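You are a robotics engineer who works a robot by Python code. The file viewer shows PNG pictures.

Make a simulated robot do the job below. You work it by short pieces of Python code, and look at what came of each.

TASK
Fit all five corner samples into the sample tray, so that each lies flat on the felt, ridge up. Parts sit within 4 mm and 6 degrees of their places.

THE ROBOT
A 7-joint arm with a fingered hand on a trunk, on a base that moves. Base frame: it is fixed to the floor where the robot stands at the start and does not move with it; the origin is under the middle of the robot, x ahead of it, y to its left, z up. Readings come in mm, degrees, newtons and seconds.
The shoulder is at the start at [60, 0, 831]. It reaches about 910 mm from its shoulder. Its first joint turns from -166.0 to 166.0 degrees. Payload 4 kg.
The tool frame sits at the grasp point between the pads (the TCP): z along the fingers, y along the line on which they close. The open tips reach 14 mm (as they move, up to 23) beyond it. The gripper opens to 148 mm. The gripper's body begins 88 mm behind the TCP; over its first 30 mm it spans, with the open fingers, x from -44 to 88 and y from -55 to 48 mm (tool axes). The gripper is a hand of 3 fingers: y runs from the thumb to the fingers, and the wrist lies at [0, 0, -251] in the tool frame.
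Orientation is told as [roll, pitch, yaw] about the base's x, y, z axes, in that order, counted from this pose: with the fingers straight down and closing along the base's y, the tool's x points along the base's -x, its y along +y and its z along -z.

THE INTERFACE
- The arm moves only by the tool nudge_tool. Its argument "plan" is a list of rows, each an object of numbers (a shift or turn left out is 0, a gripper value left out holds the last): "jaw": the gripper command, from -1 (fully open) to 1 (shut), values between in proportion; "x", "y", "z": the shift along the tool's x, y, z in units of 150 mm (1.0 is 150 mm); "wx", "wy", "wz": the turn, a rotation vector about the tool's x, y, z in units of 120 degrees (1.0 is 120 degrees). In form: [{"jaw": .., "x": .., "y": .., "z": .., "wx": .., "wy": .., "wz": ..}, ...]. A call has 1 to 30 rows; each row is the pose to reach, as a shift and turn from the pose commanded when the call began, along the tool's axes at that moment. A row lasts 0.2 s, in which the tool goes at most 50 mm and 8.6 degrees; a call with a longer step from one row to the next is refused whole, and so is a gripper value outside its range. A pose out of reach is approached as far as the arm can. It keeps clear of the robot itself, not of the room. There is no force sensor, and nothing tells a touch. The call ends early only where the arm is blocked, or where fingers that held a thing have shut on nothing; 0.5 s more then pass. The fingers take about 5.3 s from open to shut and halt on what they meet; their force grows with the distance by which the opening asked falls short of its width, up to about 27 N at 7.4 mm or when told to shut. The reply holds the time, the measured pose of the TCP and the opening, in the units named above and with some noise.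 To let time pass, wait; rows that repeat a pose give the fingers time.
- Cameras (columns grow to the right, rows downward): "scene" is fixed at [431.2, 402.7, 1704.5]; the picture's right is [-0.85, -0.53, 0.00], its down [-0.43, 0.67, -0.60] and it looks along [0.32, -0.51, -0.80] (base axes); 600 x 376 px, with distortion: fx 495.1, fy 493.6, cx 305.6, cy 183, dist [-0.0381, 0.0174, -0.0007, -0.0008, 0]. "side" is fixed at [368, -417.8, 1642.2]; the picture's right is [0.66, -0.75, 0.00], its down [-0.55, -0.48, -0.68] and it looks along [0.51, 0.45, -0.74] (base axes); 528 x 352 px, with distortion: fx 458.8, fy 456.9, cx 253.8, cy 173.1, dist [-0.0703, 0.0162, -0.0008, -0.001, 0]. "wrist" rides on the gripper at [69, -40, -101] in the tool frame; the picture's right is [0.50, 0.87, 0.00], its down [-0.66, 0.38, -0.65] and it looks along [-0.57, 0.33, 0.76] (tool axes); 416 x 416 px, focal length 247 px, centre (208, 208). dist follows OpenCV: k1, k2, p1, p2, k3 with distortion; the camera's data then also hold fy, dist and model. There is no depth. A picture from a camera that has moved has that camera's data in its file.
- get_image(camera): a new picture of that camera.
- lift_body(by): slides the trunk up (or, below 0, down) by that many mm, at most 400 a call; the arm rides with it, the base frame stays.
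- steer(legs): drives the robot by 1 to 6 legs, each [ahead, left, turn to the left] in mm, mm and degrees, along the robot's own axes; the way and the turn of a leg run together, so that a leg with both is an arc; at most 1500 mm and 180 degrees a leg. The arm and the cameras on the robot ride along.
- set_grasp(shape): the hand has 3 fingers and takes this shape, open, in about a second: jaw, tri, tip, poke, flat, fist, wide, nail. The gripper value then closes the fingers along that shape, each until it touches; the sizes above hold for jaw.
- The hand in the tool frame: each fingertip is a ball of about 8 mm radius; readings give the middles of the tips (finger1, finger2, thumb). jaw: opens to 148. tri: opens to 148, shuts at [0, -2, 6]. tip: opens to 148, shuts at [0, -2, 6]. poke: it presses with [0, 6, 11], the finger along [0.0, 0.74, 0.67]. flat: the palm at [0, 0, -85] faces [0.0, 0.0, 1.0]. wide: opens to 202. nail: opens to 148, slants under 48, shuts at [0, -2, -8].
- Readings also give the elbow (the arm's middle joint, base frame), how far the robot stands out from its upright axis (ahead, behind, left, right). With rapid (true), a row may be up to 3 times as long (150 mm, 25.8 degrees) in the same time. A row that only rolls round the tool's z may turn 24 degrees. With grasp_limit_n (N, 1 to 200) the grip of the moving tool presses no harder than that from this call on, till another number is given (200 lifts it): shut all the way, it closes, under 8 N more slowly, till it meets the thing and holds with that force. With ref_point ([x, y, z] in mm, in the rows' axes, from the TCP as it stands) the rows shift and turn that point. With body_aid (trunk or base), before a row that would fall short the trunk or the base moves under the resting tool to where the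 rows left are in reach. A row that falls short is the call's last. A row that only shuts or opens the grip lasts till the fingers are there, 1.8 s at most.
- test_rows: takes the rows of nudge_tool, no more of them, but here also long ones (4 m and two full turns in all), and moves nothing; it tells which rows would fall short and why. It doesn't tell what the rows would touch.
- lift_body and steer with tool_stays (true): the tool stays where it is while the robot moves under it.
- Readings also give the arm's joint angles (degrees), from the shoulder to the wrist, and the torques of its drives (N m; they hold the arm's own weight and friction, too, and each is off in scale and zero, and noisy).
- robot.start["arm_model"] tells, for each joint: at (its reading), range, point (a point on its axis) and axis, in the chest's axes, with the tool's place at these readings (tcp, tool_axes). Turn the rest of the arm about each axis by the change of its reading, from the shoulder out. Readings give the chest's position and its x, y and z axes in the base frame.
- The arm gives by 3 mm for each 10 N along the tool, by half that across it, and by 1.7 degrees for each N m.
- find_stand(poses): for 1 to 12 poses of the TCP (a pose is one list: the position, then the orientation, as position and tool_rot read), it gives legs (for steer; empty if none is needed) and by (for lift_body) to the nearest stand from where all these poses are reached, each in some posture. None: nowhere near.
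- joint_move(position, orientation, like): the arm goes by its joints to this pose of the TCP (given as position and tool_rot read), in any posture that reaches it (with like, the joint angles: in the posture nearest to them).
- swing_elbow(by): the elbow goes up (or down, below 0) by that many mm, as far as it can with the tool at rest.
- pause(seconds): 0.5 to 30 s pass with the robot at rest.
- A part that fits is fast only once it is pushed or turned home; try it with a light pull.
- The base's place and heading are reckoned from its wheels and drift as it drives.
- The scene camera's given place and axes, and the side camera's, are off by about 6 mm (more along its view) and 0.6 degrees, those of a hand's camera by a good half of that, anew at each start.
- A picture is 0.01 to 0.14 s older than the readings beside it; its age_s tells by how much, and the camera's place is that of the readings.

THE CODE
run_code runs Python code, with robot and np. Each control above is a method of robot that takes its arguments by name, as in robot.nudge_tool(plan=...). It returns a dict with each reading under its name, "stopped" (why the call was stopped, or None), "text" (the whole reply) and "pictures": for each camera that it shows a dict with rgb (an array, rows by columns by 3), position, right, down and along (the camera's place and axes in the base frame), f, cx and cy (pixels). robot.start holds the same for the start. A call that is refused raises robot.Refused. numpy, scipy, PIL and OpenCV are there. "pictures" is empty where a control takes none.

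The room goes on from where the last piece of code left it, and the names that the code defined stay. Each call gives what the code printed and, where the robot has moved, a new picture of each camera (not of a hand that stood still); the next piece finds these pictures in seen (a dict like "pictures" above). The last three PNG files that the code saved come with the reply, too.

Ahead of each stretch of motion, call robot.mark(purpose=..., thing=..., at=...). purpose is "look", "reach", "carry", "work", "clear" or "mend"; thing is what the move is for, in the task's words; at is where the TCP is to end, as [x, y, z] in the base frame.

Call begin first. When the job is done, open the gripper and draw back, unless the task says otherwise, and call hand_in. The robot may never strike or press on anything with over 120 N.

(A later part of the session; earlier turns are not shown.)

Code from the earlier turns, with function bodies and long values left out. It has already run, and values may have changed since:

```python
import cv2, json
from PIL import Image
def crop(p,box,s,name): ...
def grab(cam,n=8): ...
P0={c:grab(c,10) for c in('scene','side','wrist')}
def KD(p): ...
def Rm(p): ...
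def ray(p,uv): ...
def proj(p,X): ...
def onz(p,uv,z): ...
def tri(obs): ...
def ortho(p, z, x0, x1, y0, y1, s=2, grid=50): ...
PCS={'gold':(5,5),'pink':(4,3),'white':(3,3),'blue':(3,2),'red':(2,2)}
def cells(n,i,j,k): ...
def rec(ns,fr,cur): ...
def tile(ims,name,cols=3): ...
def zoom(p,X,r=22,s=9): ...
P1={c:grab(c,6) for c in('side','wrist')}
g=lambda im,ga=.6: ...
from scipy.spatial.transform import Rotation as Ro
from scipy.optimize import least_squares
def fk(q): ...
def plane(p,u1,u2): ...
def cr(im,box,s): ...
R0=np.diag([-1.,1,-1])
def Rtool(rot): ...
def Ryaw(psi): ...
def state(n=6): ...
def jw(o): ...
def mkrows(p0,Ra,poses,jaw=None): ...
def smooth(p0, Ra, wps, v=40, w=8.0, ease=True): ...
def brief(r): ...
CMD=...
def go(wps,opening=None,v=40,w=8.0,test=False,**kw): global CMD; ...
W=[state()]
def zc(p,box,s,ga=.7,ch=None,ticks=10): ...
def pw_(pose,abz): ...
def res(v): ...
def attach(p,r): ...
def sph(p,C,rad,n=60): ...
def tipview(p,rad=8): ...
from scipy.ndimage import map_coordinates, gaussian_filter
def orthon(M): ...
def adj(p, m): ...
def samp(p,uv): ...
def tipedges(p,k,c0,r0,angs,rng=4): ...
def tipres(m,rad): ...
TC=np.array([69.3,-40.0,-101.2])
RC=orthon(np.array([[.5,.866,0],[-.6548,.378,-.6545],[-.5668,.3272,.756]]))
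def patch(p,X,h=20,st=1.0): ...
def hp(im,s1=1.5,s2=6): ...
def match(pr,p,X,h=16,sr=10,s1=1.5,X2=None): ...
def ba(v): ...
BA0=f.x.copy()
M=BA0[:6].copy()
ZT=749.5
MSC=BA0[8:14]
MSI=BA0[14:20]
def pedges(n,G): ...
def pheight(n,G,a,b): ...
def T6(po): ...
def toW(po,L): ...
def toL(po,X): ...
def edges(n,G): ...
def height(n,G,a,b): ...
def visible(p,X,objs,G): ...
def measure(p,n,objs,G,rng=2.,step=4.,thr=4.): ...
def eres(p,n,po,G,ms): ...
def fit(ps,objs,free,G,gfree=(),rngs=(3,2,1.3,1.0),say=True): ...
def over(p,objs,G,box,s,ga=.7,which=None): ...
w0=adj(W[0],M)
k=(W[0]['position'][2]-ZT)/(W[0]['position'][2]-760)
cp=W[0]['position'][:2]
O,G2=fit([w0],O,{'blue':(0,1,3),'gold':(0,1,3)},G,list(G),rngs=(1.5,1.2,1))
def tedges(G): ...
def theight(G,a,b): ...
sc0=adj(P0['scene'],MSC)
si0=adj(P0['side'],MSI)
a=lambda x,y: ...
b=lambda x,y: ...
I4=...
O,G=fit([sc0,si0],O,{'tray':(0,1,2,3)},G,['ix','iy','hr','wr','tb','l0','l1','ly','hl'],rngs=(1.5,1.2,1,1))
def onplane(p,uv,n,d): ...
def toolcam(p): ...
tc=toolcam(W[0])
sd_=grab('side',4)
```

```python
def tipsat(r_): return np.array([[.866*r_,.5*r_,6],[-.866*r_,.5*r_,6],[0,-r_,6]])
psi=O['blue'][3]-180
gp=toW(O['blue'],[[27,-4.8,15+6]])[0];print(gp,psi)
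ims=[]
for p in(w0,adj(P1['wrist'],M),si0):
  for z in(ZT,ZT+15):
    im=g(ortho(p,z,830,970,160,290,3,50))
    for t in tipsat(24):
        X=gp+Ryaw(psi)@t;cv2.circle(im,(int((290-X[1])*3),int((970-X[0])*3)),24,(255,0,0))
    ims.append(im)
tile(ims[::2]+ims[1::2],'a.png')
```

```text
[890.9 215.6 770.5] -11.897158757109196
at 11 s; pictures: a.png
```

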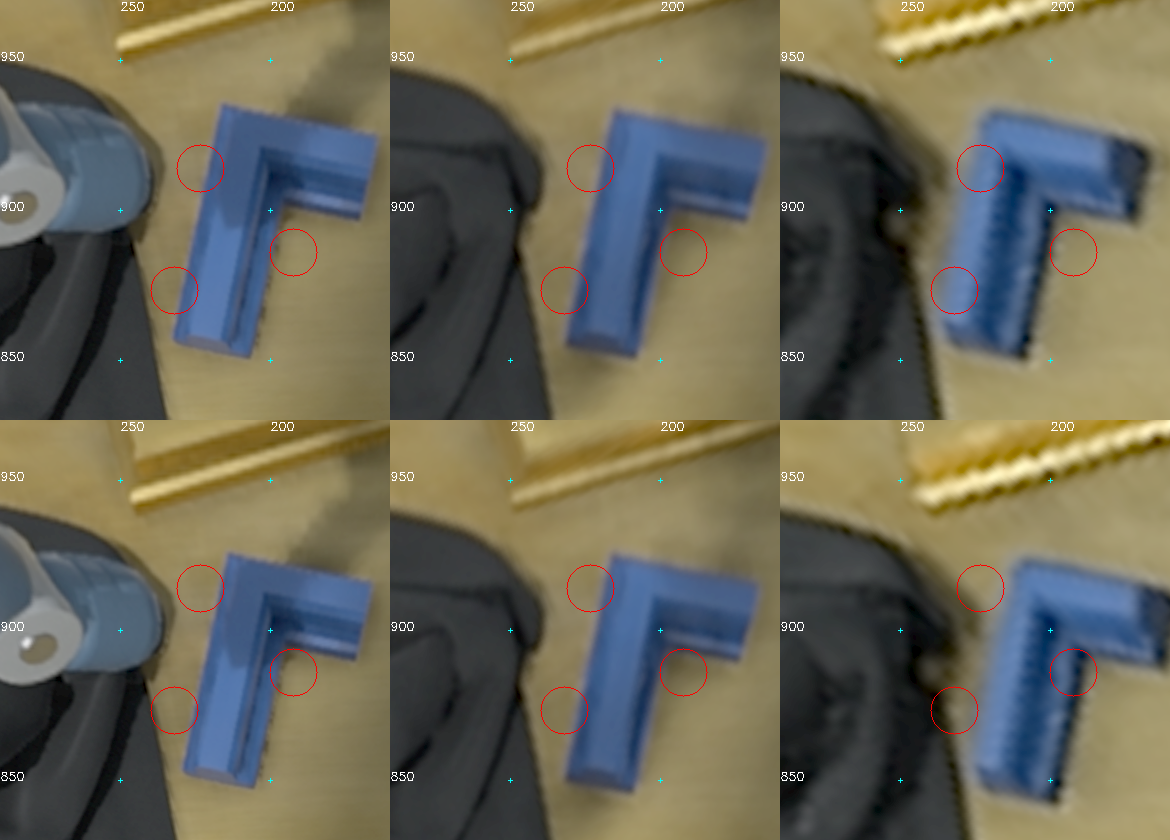

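```python
robot.mark(purpose='reach',thing='blue corner sample',at=gp.round(1).tolist())
r=go([(gp+[0,0,20],Ryaw(psi))],opening=36,v=18)
def look(r):
    p=attach(state(),r);p['cmd']=[CMD[0].copy(),CMD[1].copy()];W.append(p)
    Rt=orthon(Rm(p)).T@RC;p['Rt']=Rt;p['tt']=p['position']-Rt@TC
    print('view',len(W)-1,'tcp by cam',np.round(p['tt'],2).tolist(),np.round(Ro.from_matrix(Rt@R0).as_euler('xyz',degrees=True),2).tolist(),'cmd',np.round(CMD[0],2).tolist(),np.round(Ro.from_matrix(CMD[1]@R0).as_euler('xyz',degrees=True),2).tolist())
    return adj(p,M)
w1=look(r)
O1,_=fit([w1],O,{'blue':(0,1,2,3)},G,rngs=(3,2,1.5,1))
Image.fromarray(over(w1,O,G,(110,90,310,290),6)).save('a.png')
tile(tipview(w1),'b.png')
```

```text
{'stopped': None, 't': 12.7, 'position': [893.9, 214.8, 792.4], 'tool_rot': [0.2, -0.1, -11.9], 'opening': 32.0, 'fingertips': [[17.6, 9.7, 3.8], [-16.7, 10.2, 4.0], [0.1, -21.6, 5.0]], 'joint angles': [11.6, 42.5, -7.4, 108.0, 10.5, 30.0, -104.5], 'chest position': [407.1, 349.9, 1080.6]}
view 1 tcp by cam [893.32, 213.69, 791.36] [0.1, -0.15, -11.82] cmd [890.9, 215.65, 790.5] [0.0, 0.0, -11.9]
{'blue': [917.38, 204.65, 748.13, 168.18, 0.0, 0.0]} {} n 111 mad 0.18
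at 13 s; pictures: scene, wrist, side, a.png, b.png
```

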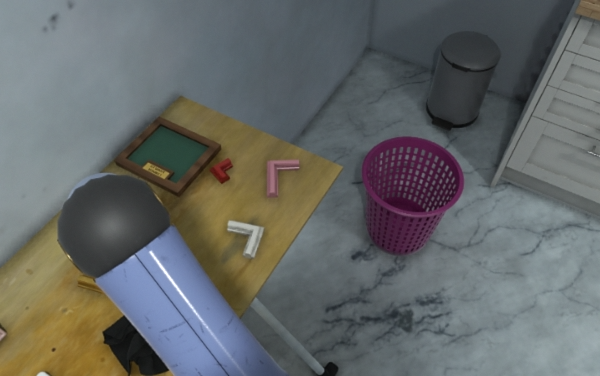

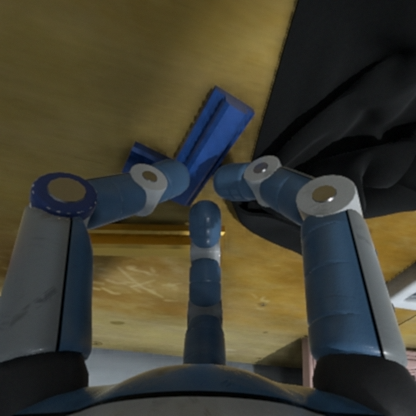

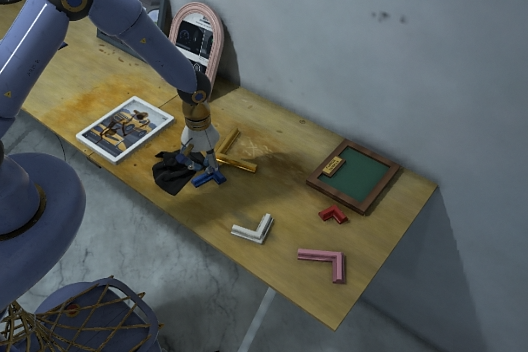

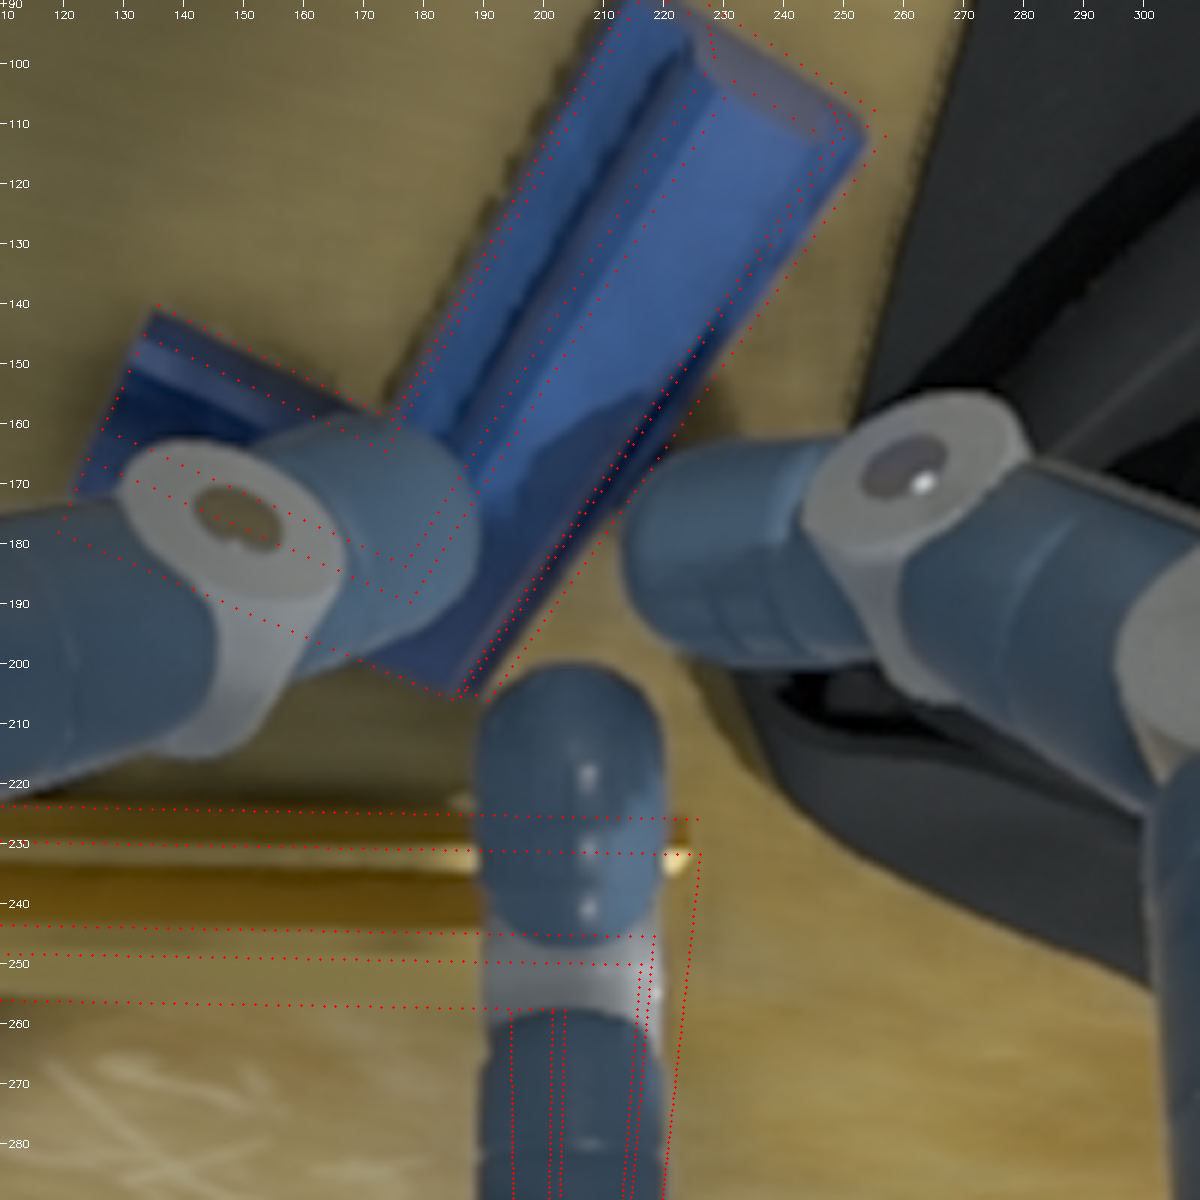

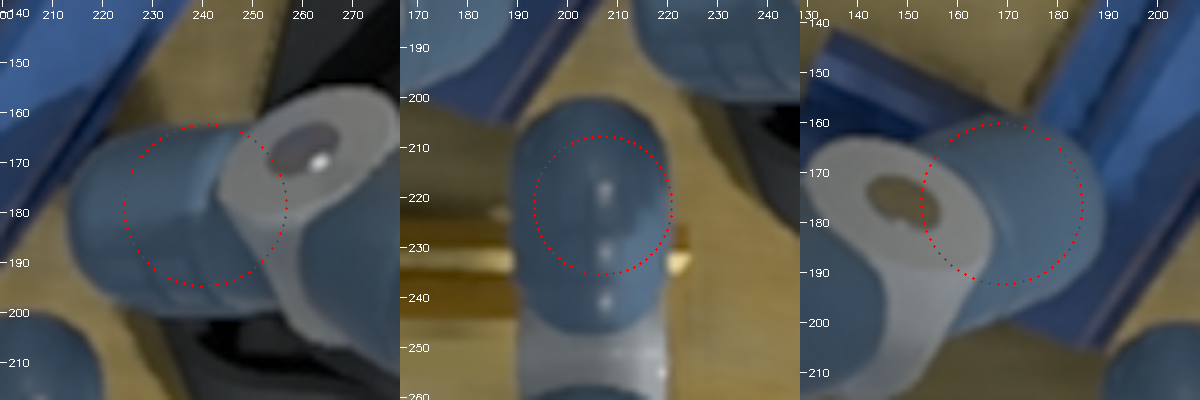

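```python
r=robot.pause(seconds=0.5);print(r['text'])
w2=look(r);tile(tipview(w1)+tipview(w2),'b.png')
print(robot.test_rows(plan=[{'x':0}])['text'])
```

```text
t: 13.2
position: [893.8, 214.7, 792.6]
tool_rot: [0.2, -0.1, -12.0]
opening: 35.1
shape: jaw
fingertips: [[22.7, 13.4, 6.0], [-22.4, 13.5, 5.4], [-0.2, -26.0, 6.2]]
joint angles: [11.6, 42.4, -7.4, 108.0, 10.5, 30.0, -104.4]
joint torques: [-0.84, -15.55, -0.96, -3.56, -0.07, -0.11, 0.06]
elbow: [712.8, 294.8, 1303.8]
trunk travel left (down, up): [-516.0, 74.0]
robot x, y, heading: [407.7, 352.9, -0.1]
stands out: [551.0, 334.0, 327.0, 327.0]
chest position: [407.1, 349.9, 1080.6]
chest axes: [[1.0, -0.0029, -0.0001], [0.0029, 1.0, 0.0], [0.0001, 0.0, 1.0]]
view 2 tcp by cam [893.21, 213.51, 791.6] [0.12, -0.18, -11.88] cmd [890.9, 215.65, 790.5] [0.0, 0.0, -11.9]
every row is in reach
fingertips at the last pose, as now bent (base frame): [[872.0, 233.0, 786.0], [917.0, 223.0, 786.0], [887.0, 190.0, 786.0]]
at 13 s; pictures: scene, wrist, side, b.png
```

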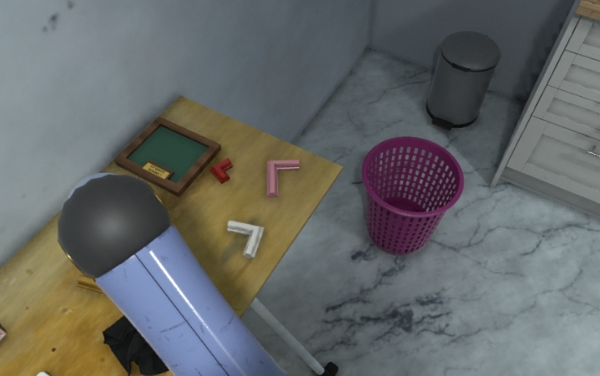

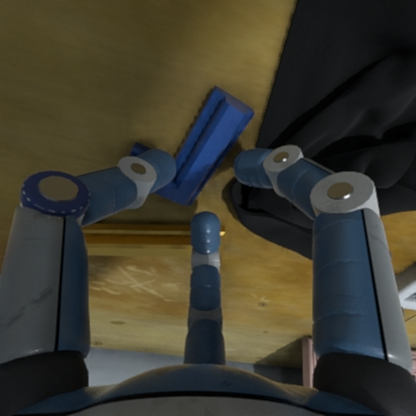

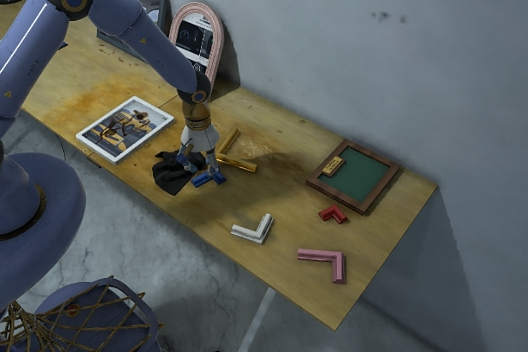

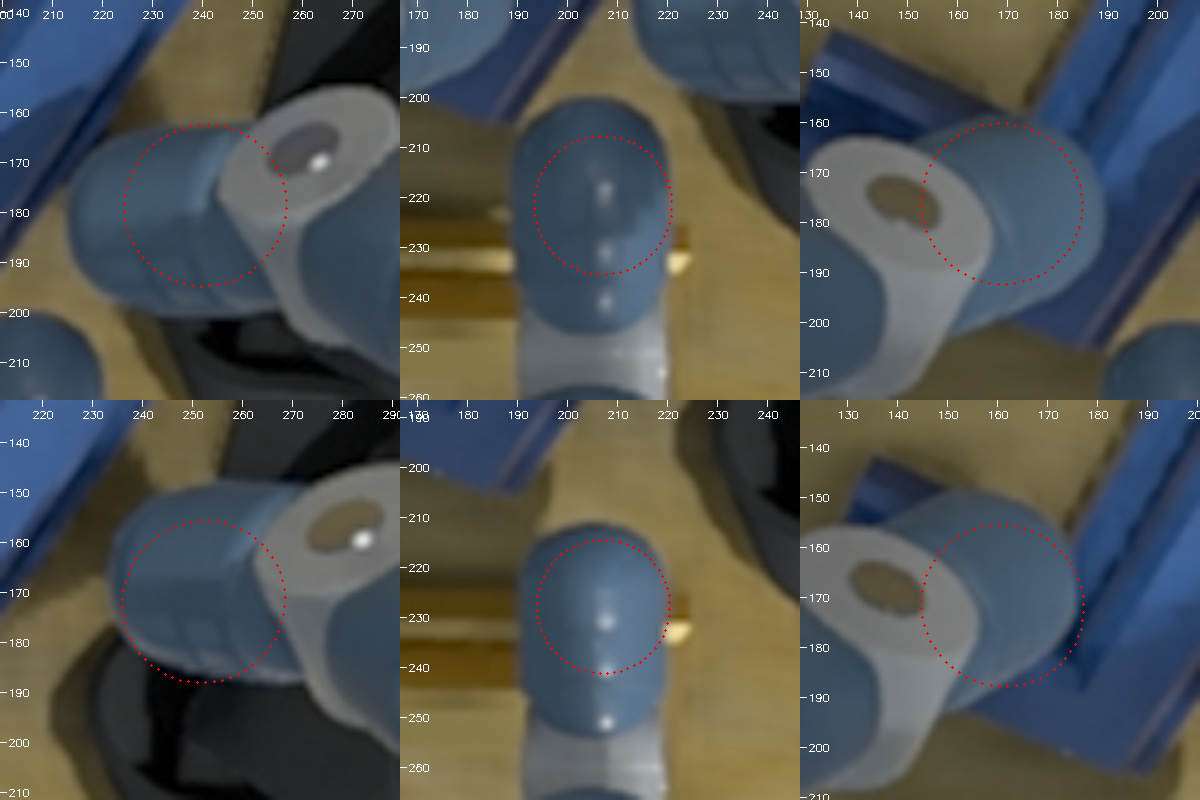

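```python
def fmask(p,extra=0):
    tc=toolcam(p);m=np.zeros((416,416),np.uint8)
    for k,t in enumerate(p['tips']):
        r_=np.hypot(*t[:2]);e=np.array([[.866,.5],[-.866,.5],[0,-1]][k])
        ch=[(r_,t[2]+1,10.5),(r_+(13 if k<2 else 9),-12 if k<2 else -14,13),(58,-44,15.5),(52,-75,14)]
        for a_,b_ in zip(ch[:-1],ch[1:]):
            for s_ in np.linspace(0,1,8):
                c=np.array(a_)*(1-s_)+np.array(b_)*s_
                cv2.fillConvexPoly(m,np.clip(sph(tc,np.r_[e*c[0],c[1]],c[2]+extra,24),-2000,2000).round().astype(np.int32),1)
    m[345:]=1;p['mask']=m;return p
fmask(w2)
O1,_=fit([w2],O1,{'blue':(0,1,2,3),'gold':(0,1,3)},G,rngs=(3,2,1.5,1))
O2,G2=fit([w2],O1,{'blue':(0,1,3)},G,['c','hw','hf','rw','hs','tw','H'],rngs=(2,1.5,1))
im=over(w2,O2,G2,(110,75,310,275),6);mm=cv2.resize(w2['mask'][75:275,110:310],None,fx=6,fy=6,interpolation=0);im[mm>0]=im[mm>0]*.8
Image.fromarray(im).save('a.png')
```

```text
{'blue': [917.44, 204.55, 748.12, 168.18, 0.0, 0.0], 'gold': [963.96, 239.52, 749.5, -73.58, 0.0, 0.0]} {} n 187 mad 0.13
{'blue': [917.55, 204.39, 748.12, 168.08, 0.0, 0.0]} {'c': 26.25, 'hw': 12.8, 'hf': 6.55, 'rw': 6.8, 'hs': 16.28, 'tw': 4.68, 'H': 18.83} n 116 mad 0.04
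at 13 s; pictures: a.png
```

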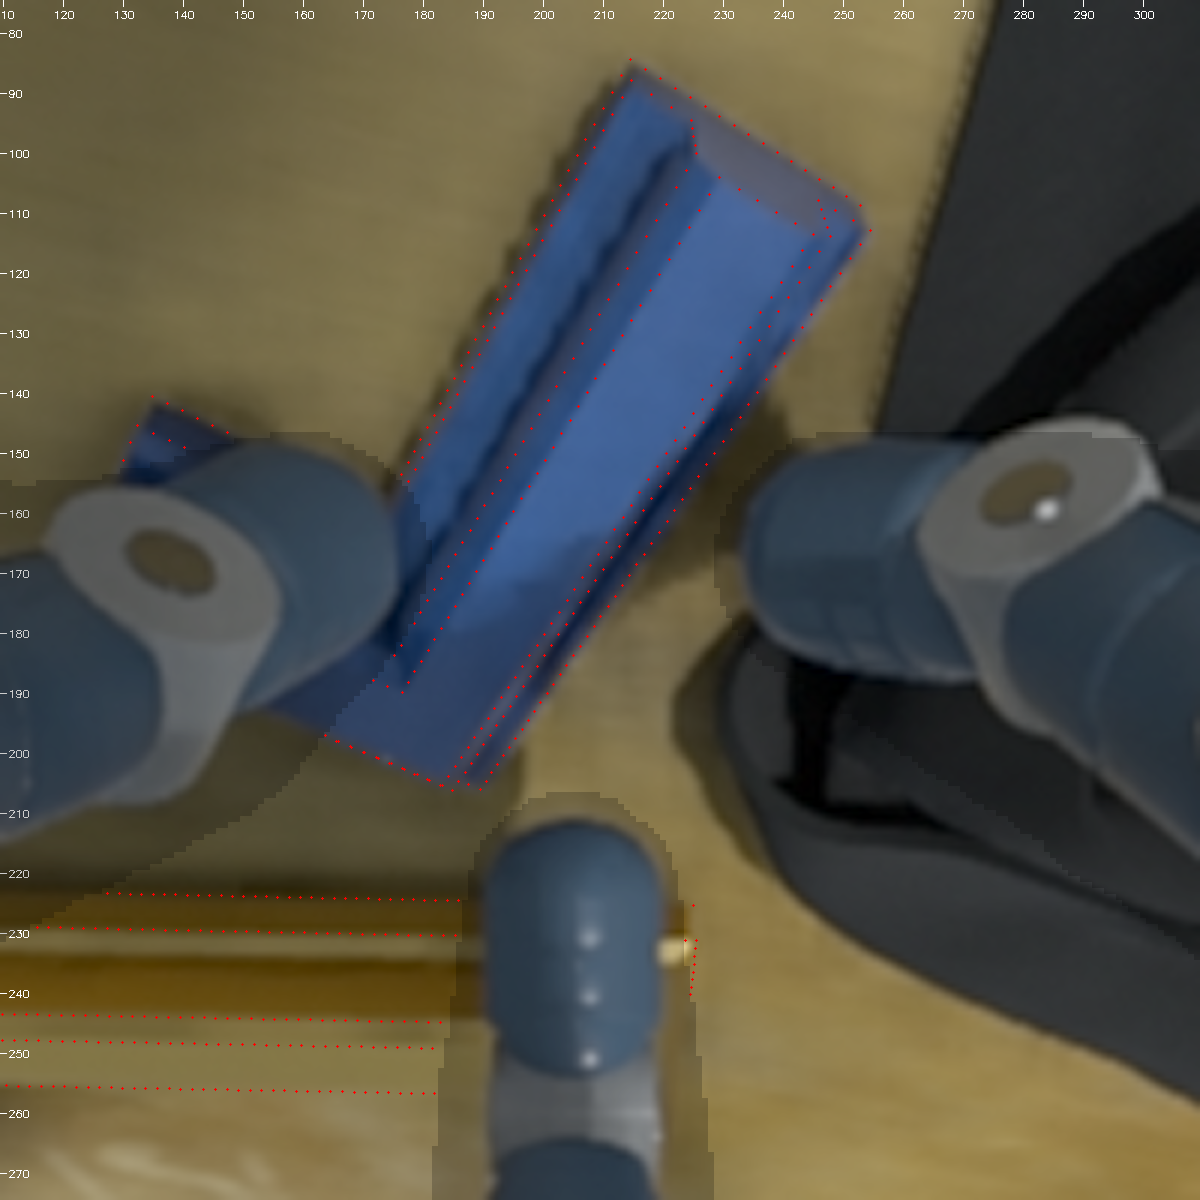

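```python
G.update(c=26.26,hw=12.72,hf=6.55,rw=6.7,hs=16.1,tw=4.72,H=18.85)
def rel(p,X,Rg=None):
    # command that shifts the tool from where view p saw it to X (and turns it to Rg)
    return (CMD[0]+np.array(X)-p['tt'], CMD[1] if Rg is None else Rg@p['Rt'].T@CMD[1])
def inhand(p,po):
    t,R=T6(po);print('tcp in piece',np.round(toL(po,p['tt']),2).tolist(),'tips in piece',np.round(toL(po,p['tt']+p['tips']@p['Rt'].T),1).tolist(),'rot',np.round(Ro.from_matrix(R.T@p['Rt']@R0).as_euler('xyz',degrees=True),2).tolist())
    return p['Rt'].T@(t-p['tt']),p['Rt'].T@R
gp=toW(O2['blue'],[[27,-4.9,21.7]])[0]
r=go([rel(w2,gp)],v=9)
w3=fmask(look(r))
O1,_=fit([w3],O2,{'blue':(0,1,2,3)},G,rngs=(4,3,2,1.5,1));inhand(w3,O1['blue'])
Image.fromarray(over(w3,O1,G,(110,75,310,275),5)).save('a.png');tile(tipview(w3),'b.png')
```

```text
{'stopped': None, 't': 14.3, 'position': [891.4, 215.7, 771.0], 'tool_rot': [0.2, -0.1, -12.0], 'opening': 35.4, 'fingertips': [[22.7, 13.4, 6.0], [-22.4, 13.5, 5.4], [-0.2, -26.0, 6.2]], 'joint angles': [11.1, 45.5, -8.0, 107.8, 13.0, 27.4, -106.5], 'chest position': [407.1, 349.9, 1080.9]}
view 3 tcp by cam [891.34, 216.11, 769.53] [0.21, -0.15, -11.78] cmd [889.83, 216.9, 768.72] [0.0, 0.0, -11.9]
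{'blue': [917.35, 206.3, 748.11, 168.26, 0.0, 0.0]} {} n 82 mad 0.07
tcp in piece [27.46, -4.31, 21.41] tips in piece [[50.1, -17.8, 15.4], [5.0, -17.8, 16.1], [27.3, 21.7, 15.1]] rot [0.21, -0.15, 179.96]
at 14 s; pictures: scene, wrist, side, a.png, b.png
```

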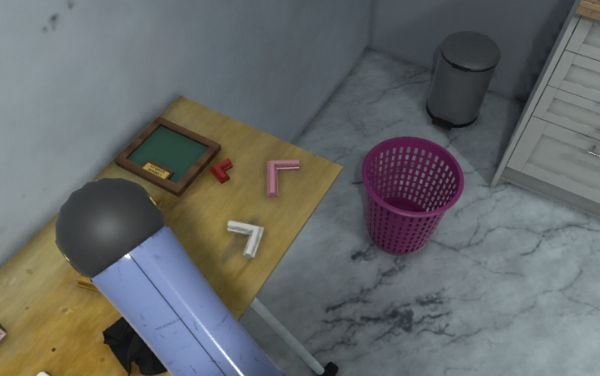

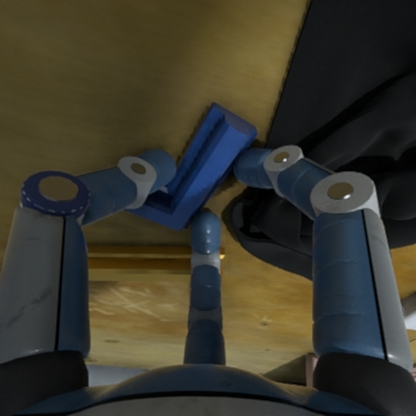

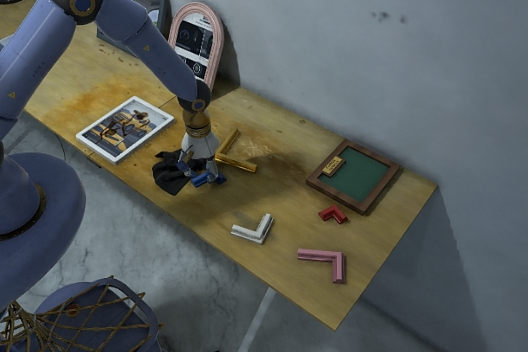

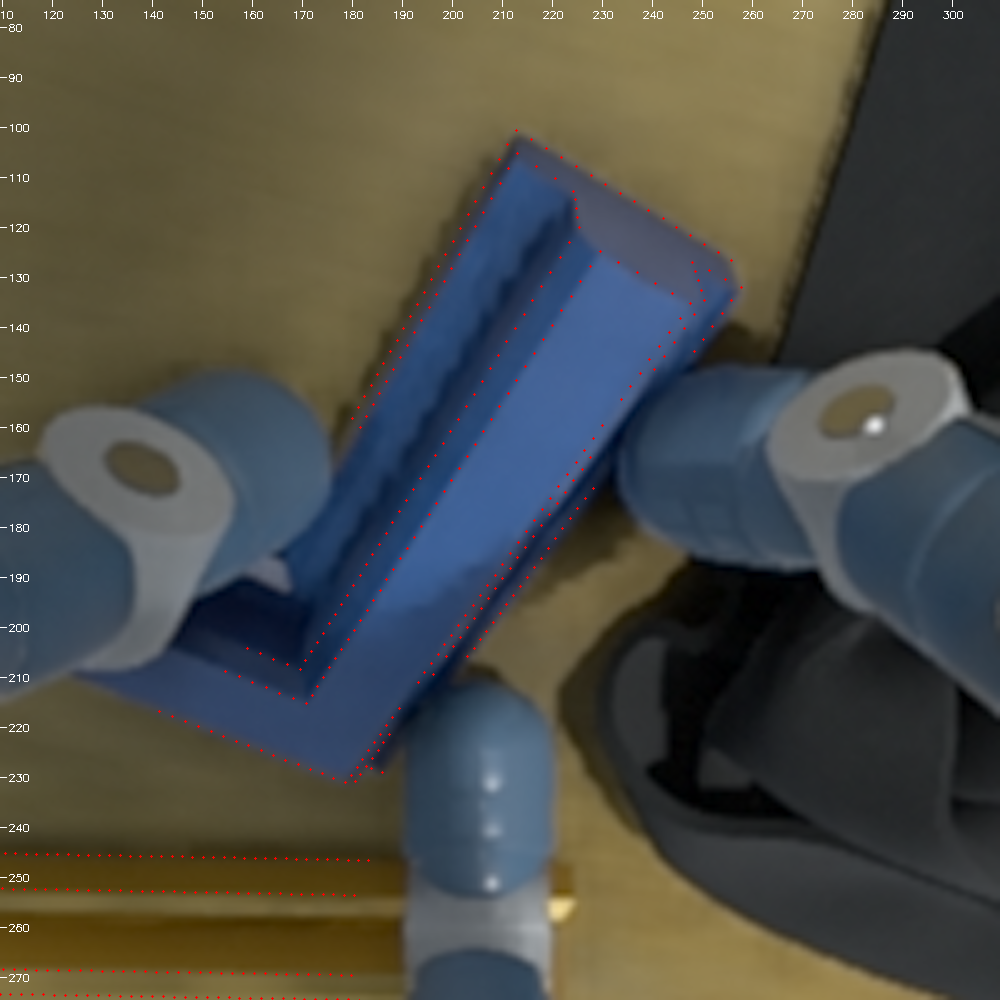

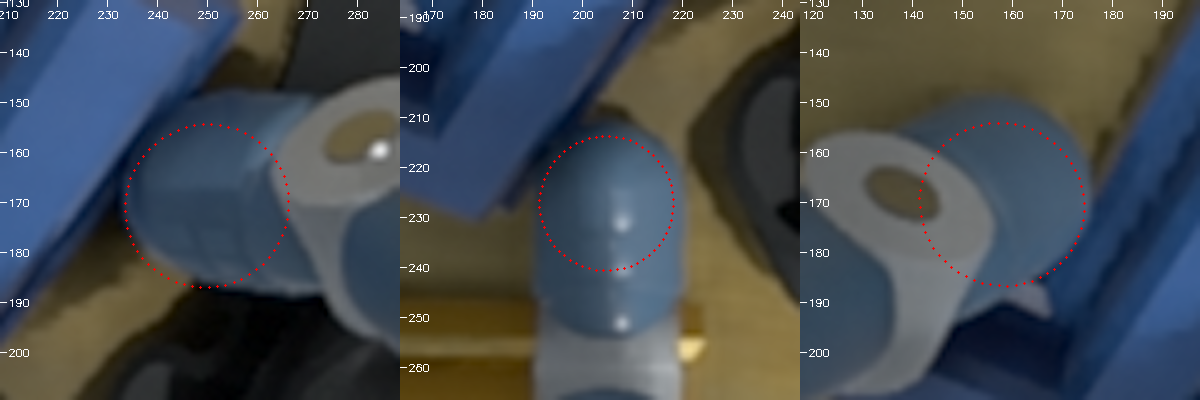

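```python
r=robot.nudge_tool(plan=[{'jaw':1.0},{'jaw':1.0}],grasp_limit_n=10);print(r['text'])
w4=fmask(look(r))
O1,_=fit([w4],O1,{'blue':(0,1,2,3,4,5)},G,rngs=(5,3,2,1.5,1));inhand(w4,O1['blue'])
Image.fromarray(over(w4,O1,G,(110,75,310,275),5)).save('a.png')
```

```text
t: 16.5
position: [890.8, 216.4, 770.2]
tool_rot: [0.2, -0.2, -12.0]
opening: 19.0
shape: jaw
fingertips: [[8.4, 6.4, 4.1], [-3.9, 6.9, 5.3], [-0.1, -23.3, 4.5]]
joint angles: [11.0, 45.3, -8.1, 108.0, 12.9, 27.4, -106.4]
joint torques: [-0.55, -13.95, -0.88, -2.38, -0.08, 0.1, 0.02]
elbow: [722.9, 295.5, 1291.4]
joints allow a turn about the tool's z of: [320.0, -130.0]
trunk travel left (down, up): [-516.0, 74.0]
robot x, y, heading: [407.7, 352.8, -0.1]
stands out: [540.0, 334.0, 327.0, 327.0]
chest position: [407.0, 349.9, 1080.9]
chest axes: [[1.0, -0.003, 0.0], [0.003, 1.0, -0.0001], [0.0, 0.0001, 1.0]]
view 4 tcp by cam [890.84, 213.74, 772.74] [0.15, -0.36, -11.93] cmd [889.83, 216.9, 768.72] [0.0, 0.0, -11.9]
{'blue': [917.4, 205.07, 748.77, 167.94, 15.94, 9.76]} {} n 31 mad 0.03
tcp in piece [23.31, 4.95, 28.05] tips in piece [[32.3, -1.9, 27.3], [20.3, -3.3, 24.3], [23.9, 26.1, 17.3]] rot [16.31, 9.0, -177.28]
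at 17 s; pictures: scene, wrist, side, a.png
```

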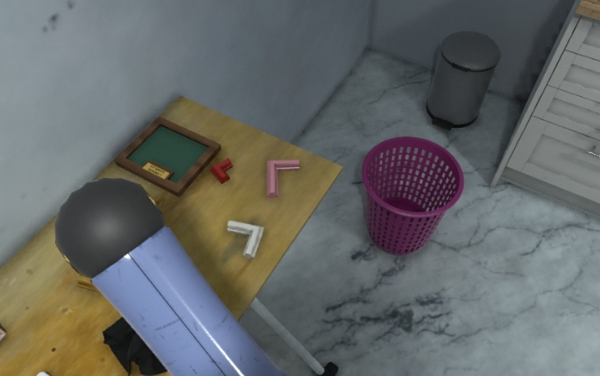

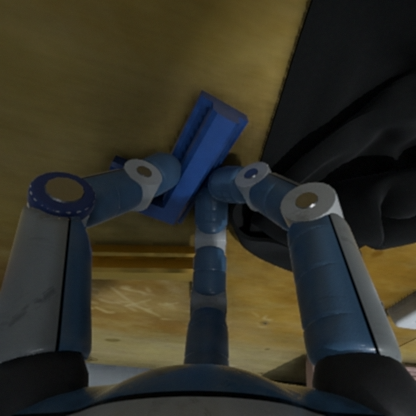

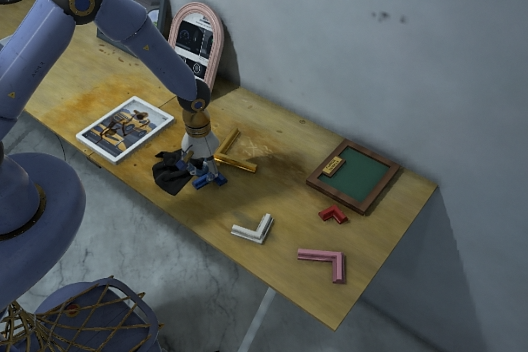

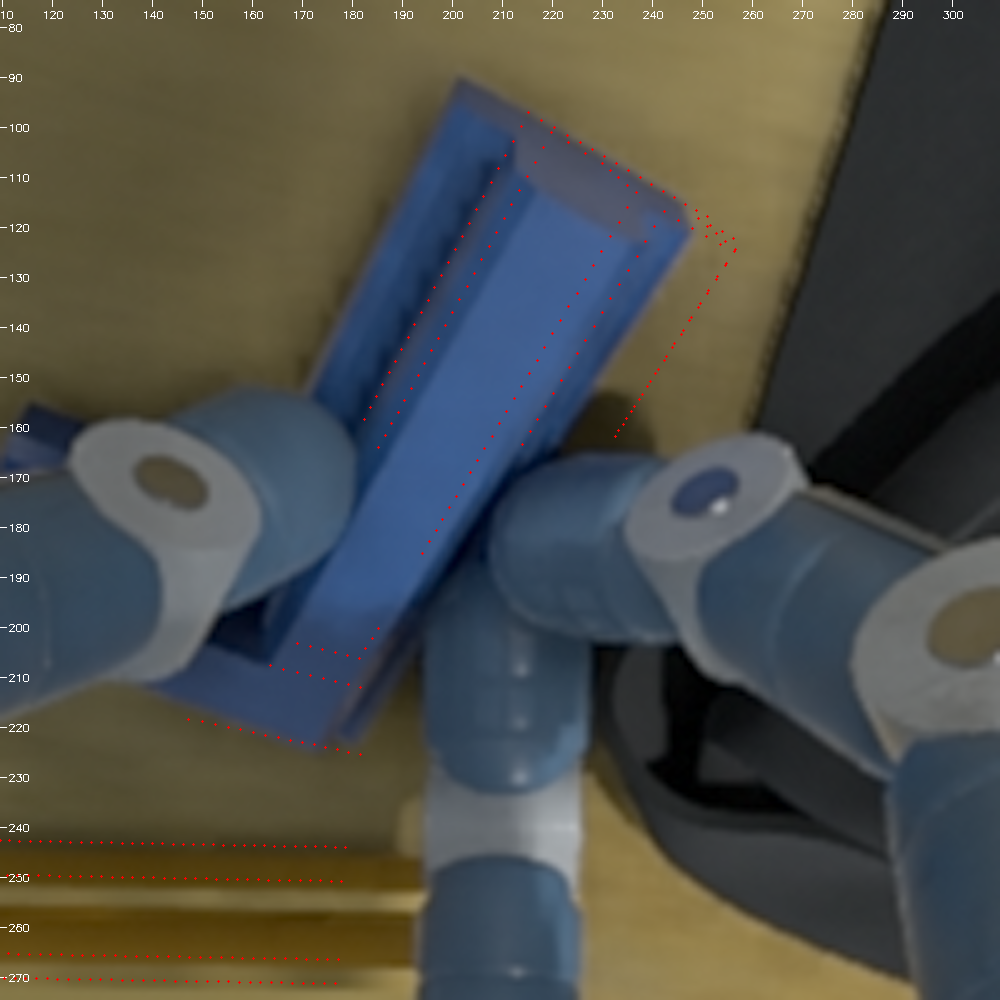

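```python
def setpose(p,t,R):
    q=dict(p);q['tt']=np.array(t,float);q['Rt']=R;q['position']=q['tt']+R@TC;q['right'],q['down'],q['along']=RC@R.T;return adj(q,M)
def look(r):
    p=attach(state(8),r);p['cmd']=[CMD[0].copy(),CMD[1].copy()];W.append(p)
    Rt=orthon(Rm(p)).T@RC;tt=p['position']-Rt@TC
    R=Ro.from_matrix([Rt,p['R']]).mean().as_matrix();t=.3*tt+.7*p['tcp']
    print('view',len(W)-1,'tcp',np.round(t,2).tolist(),np.round(Ro.from_matrix(R@R0).as_euler('xyz',degrees=True),2).tolist(),'cam-read',tt-p['tcp'],'tcp-cmd',t-CMD[0])
    return fmask(setpose(p,t,R))
def coarse(p,objs,n,G,dxy=6,dz=(0,),dt=(0,),st=.75,sig=1.2):
    po=np.array(list(objs[n])+[0]*(6-len(objs[n])),float);L=[];D=[];wt=[]
    for a_,b_,w_ in edges(n,G):
        a_=np.array(a_);b_=np.array(b_);m=max(1,int(np.linalg.norm(b_-a_)/3));fr=(np.arange(m)+.5)/m
        L+=list(a_+np.outer(fr,b_-a_));D+=[(b_-a_)/np.linalg.norm(b_-a_)]*m;wt+=[w_]*m
    L=np.array(L);D=np.array(D);wt=np.array(wt);ok=visible(p,toW(po,L),objs,G);L,D,wt=L[ok],D[ok],wt[ok]
    t=proj(p,toW(po,L+D))-proj(p,toW(po,L));t/=np.linalg.norm(t,axis=1)[:,None]
    im=np.sqrt(p['f32']);gx=gaussian_filter(im,(sig,sig,0),order=(0,1,0));gy=gaussian_filter(im,(sig,sig,0),order=(1,0,0))
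    if 'mask' in p: gx[p['mask']>0]=0;gy[p['mask']>0]=0
    best=(-1,None)
    for z in dz:
     for th in dt:
      X0=toW(po+[0,0,z,th,0,0],L)
      for dx in np.arange(-dxy,dxy+.01,st):
       for dy in np.arange(-dxy,dxy+.01,st):
        uv=proj(p,X0+[dx,dy,0]).astype(np.float32)[None]
        d=cv2.remap(gx,uv[...,0],uv[...,1],cv2.INTER_LINEAR)[0]*-t[:,1:2]+cv2.remap(gy,uv[...,0],uv[...,1],cv2.INTER_LINEAR)[0]*t[:,0:1]
        s_=(np.sqrt(np.linalg.norm(d,axis=1))*wt).sum()
        if s_>best[0]:best=(s_,po+[dx,dy,z,th,0,0])
    o=dict(objs);o[n]=best[1];return o
w4=fmask(setpose(W[4],[891,215.8,770.5],W[4]['R']))
O1=coarse(w4,O2,'blue',G,6,(0,1.5,3),(-2,0,2))
O1,_=fit([w4],O1,{'blue':(0,1,2,3)},G,rngs=(2,1.5,1))
O1,_=fit([w4],O1,{'blue':(0,1,2,3,4,5),'gold':(0,1,3)},G,rngs=(2,1.5,1));HB=inhand(w4,O1['blue'])
Image.fromarray(over(w4,O1,G,(100,75,300,275),5)).save('a.png')
```

```text
{'blue': [914.17, 201.0, 747.94, 169.56, 0.0, 0.0]} {} n 65 mad 0.08
{'blue': [913.99, 201.15, 747.94, 169.74, -0.41, -0.74], 'gold': [963.89, 239.5, 749.5, -73.86, 0.0, 0.0]} {} n 148 mad 0.14
tcp in piece [25.52, -10.48, 22.16] tips in piece [[33.7, -17.1, 17.9], [21.3, -17.2, 16.9], [26.1, 12.8, 17.7]] rot [-0.19, -0.95, 178.26]
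at 17 s; pictures: a.png
```

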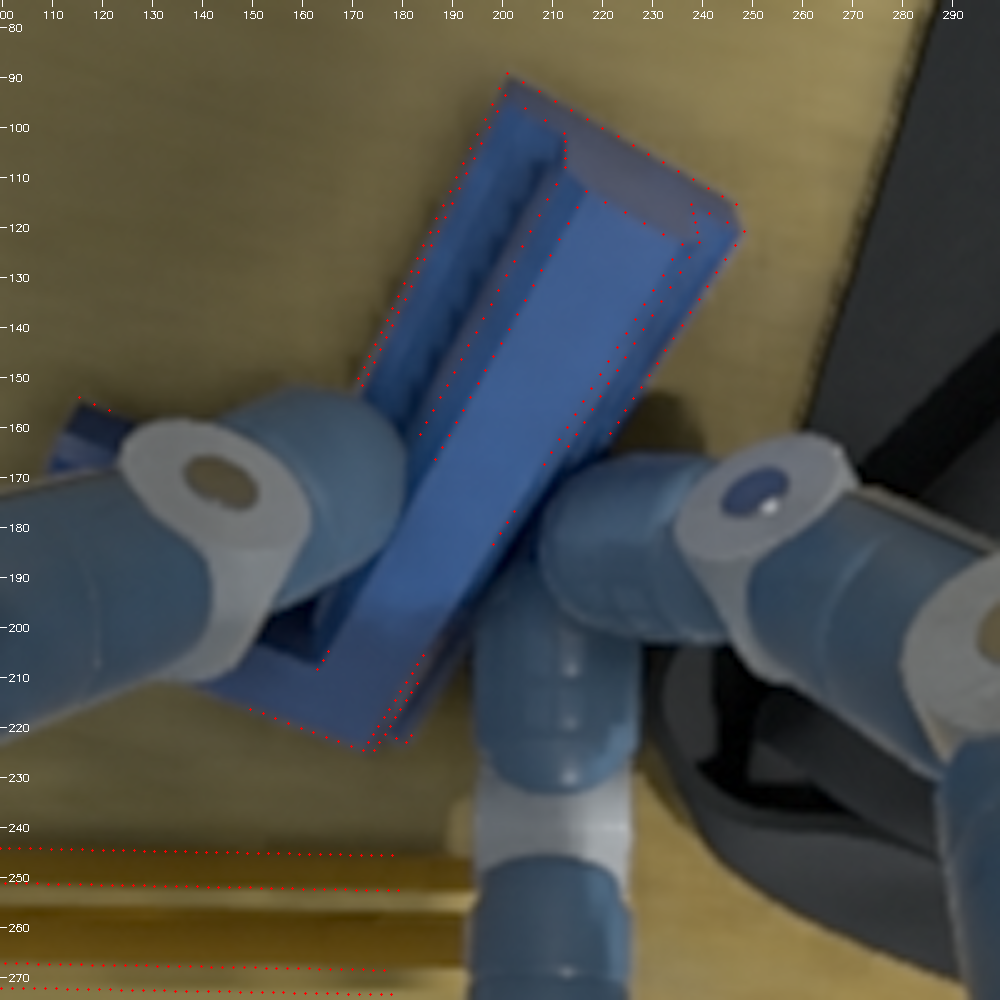

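```python
robot.mark(purpose='carry',thing='blue corner sample',at=[1000,60,830])
r=go([(CMD[0]+[0,0,30],CMD[1]),([905,195,830],Ryaw(-10)),([1000,60,830],Ryaw(1))],v=24)
w5=look(r)
def held(p,H):
    R=p['Rt']@H[1];e=Ro.from_matrix(R).as_euler('xyz',degrees=True);return np.r_[p['tt']+p['Rt']@H[0],e[2],e[0],e[1]]
O1['blue']=held(w5,HB)
O1,_=fit([w5],O1,{'blue':(0,1,2,3,4,5)},G,rngs=(3,2,1.5,1));HB=inhand(w5,O1['blue'])
Image.fromarray(over(w5,O1,G,(100,75,300,275),5,which=['blue'])).save('a.png')
def simbase(legs,x=408,y=352,h=0):
    ax=np.array([[150,235],[150,-235],[-150,235],[-150,-235.]]);rot=lambda h:np.array([[np.cos(h),-np.sin(h)],[np.sin(h),np.cos(h)]])
    wh=np.array([x,y])+ax-[90,0];obs=np.array([[405,18,40],[625,10,30]]);mn=np.full((2,2),1e9)
    for a_,b_,t_ in legs:
        for i in range(100):
            h+=np.radians(t_)/200;x,y=np.array([x,y])+rot(h)@[a_/100,b_/100];h+=np.radians(t_)/200
            A=np.array([x,y])+ax@rot(h).T;d=wh-A;d/=np.linalg.norm(d,axis=1)[:,None];wh=A+90*d
            pts=np.concatenate([A+d*s for s in np.linspace(0,170,8)])
            for k,o in enumerate(obs):
                mn[k,0]=min(mn[k,0],np.linalg.norm(pts-o[:2],axis=1).min()-30-o[2]);mn[k,1]=min(mn[k,1],np.linalg.norm(A-o[:2],axis=1).min()-55-o[2])
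        print(round(x),round(y),round(np.degrees(h)),mn.round().tolist());mn[:]=1e9
simbase([[140,80,0],[107,45,-90],[92,0,0]])
```

```text
{'stopped': None, 't': 19.3, 'position': [1000.0, 58.6, 831.9], 'tool_rot': [-0.1, 0.1, 1.2], 'opening': 17.7, 'fingertips': [[7.0, 2.4, 3.5], [-3.9, 6.9, 5.3], [0.3, -22.6, 4.8]], 'joint angles': [25.7, 60.6, -5.6, 59.8, 5.6, 59.8, -122.7], 'chest position': [407.3, 349.8, 1080.9]}
view 5 tcp [1000.33, 58.41, 832.14] [-0.04, 0.14, 1.2] cam-read [ 1.1 -0.6  0.8] tcp-cmd [ 0.3 -1.6  2.1]
{'blue': [1025.29, 49.31, 808.36, -177.5, -0.52, -3.89]} {} n 49 mad 0.12
tcp in piece [26.09, -10.38, 21.97] tips in piece [[32.8, -12.9, 18.0], [21.7, -17.1, 16.9], [26.6, 12.3, 17.3]] rot [-0.48, -3.75, 178.73]
548 432 0 [[20.0, 64.0], [66.0, 41.0]]
645 393 -90 [[-43.0, 85.0], [74.0, 66.0]]
645 301 -90 [[42.0, 38.0], [38.0, 172.0]]
at 19 s; pictures: scene, wrist, side, a.png
```

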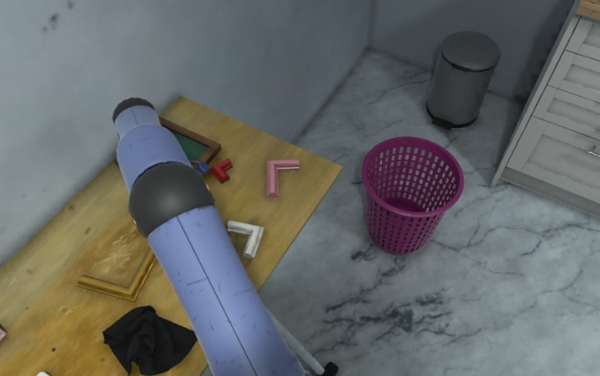

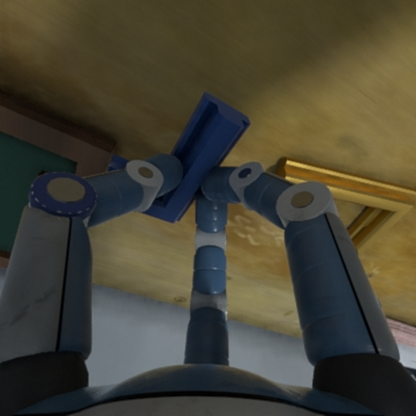

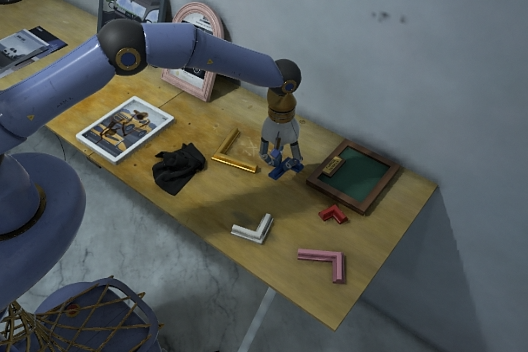

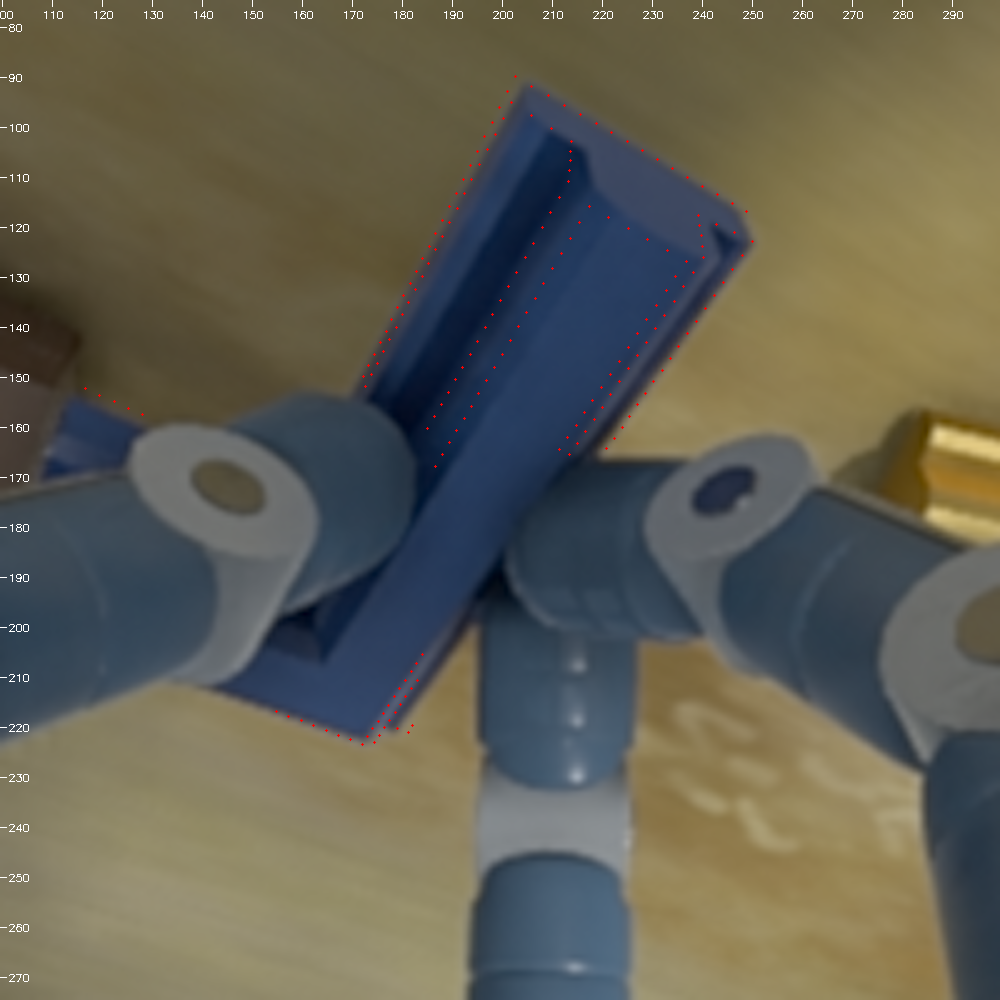

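```python
def score(p,objs,n,G,sig=.8):
    key='gr%g'%sig
    if key not in p:
        im=np.sqrt(p['f32']);p[key]=(gaussian_filter(im,(sig,sig,0),order=(0,1,0)),gaussian_filter(im,(sig,sig,0),order=(1,0,0)))
    gx,gy=p[key];po=objs[n];L=[];D=[];wt=[]
    for a_,b_,w_ in edges(n,G):
        a_=np.array(a_);b_=np.array(b_);m=max(1,int(np.linalg.norm(b_-a_)/1.5));fr=(np.arange(m)+.5)/m
        L+=list(a_+np.outer(fr,b_-a_));D+=[(b_-a_)/np.linalg.norm(b_-a_)]*m;wt+=[w_]*m
    L=np.array(L);D=np.array(D);wt=np.array(wt);ok=visible(p,toW(po,L),objs,G);L,D,wt=L[ok],D[ok],wt[ok]
    uv=proj(p,toW(po,L));t=proj(p,toW(po,L+D))-uv;t/=np.linalg.norm(t,axis=1)[:,None];uv=uv.astype(np.float32)[None]
    d=cv2.remap(gx,uv[...,0],uv[...,1],cv2.INTER_LINEAR)[0]*-t[:,1:2]+cv2.remap(gy,uv[...,0],uv[...,1],cv2.INTER_LINEAR)[0]*t[:,0:1]
    return (np.sqrt(np.linalg.norm(d,axis=1))*wt).sum()/wt.sum()
measure.__defaults__=(2.,2.5,2.)
def multi(p,objs,n,G,sd=(1.5,1.5,1,2,4,3),N=16,ix=(0,1,2,3,4,5)):
    rg=np.random.default_rng(0);R=[];po=np.array(list(objs[n])+[0]*(6-len(objs[n])),float)
    for i in range(N):
        o=dict(objs);o[n]=po+(rg.normal(size=6)*sd*np.isin(range(6),ix) if i else 0)
        o,_=fit([p],o,{n:ix},G,rngs=(4,3,2,1.5,1),say=False);R.append((score(p,o,n,G),o))
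    R.sort(key=lambda a:-np.nan_to_num(a[0]))
    for s_,o in R[:3]:print(n,round(s_,3),np.round(o[n],2).tolist())
    return R[0][1]
import time;t0=time.time()
Ob=multi(w5,{'blue':O1['blue']},'blue',G);HB=inhand(w5,Ob['blue']);print(time.time()-t0)
Image.fromarray(over(w5,Ob,G,(100,75,300,275),5,which=['blue'])).save('a.png')
simbase([[160,130,0],[70,50,-90],[170,0,0]]);simbase([[190,110,0],[45,30,-90],[152,0,0]])
```

```text
blue 0.953 [1026.26, 48.18, 807.8, -179.6, 4.2, -1.45]
blue 0.953 [1026.26, 48.18, 807.8, -179.6, 4.2, -1.45]
blue 0.953 [1026.26, 48.18, 807.8, -179.6, 4.2, -1.45]
tcp in piece [26.46, -8.65, 24.38] tips in piece [[33.4, -11.2, 20.9], [22.5, -16.0, 19.7], [26.3, 13.5, 17.9]] rot [4.14, -1.37, -179.3]
3.2399044036865234
568 482 0 [[17.0, 75.0], [67.0, 42.0]]
644 469 -90 [[70.0, 137.0], [-7.0, 119.0]]
644 299 -90 [[61.0, 36.0], [141.0, 172.0]]
598 462 0 [[20.0, 64.0], [66.0, 41.0]]
646 452 -90 [[43.0, 120.0], [0.0, 94.0]]
646 300 -90 [[63.0, 38.0], [118.0, 171.0]]
at 19 s; pictures: a.png
```

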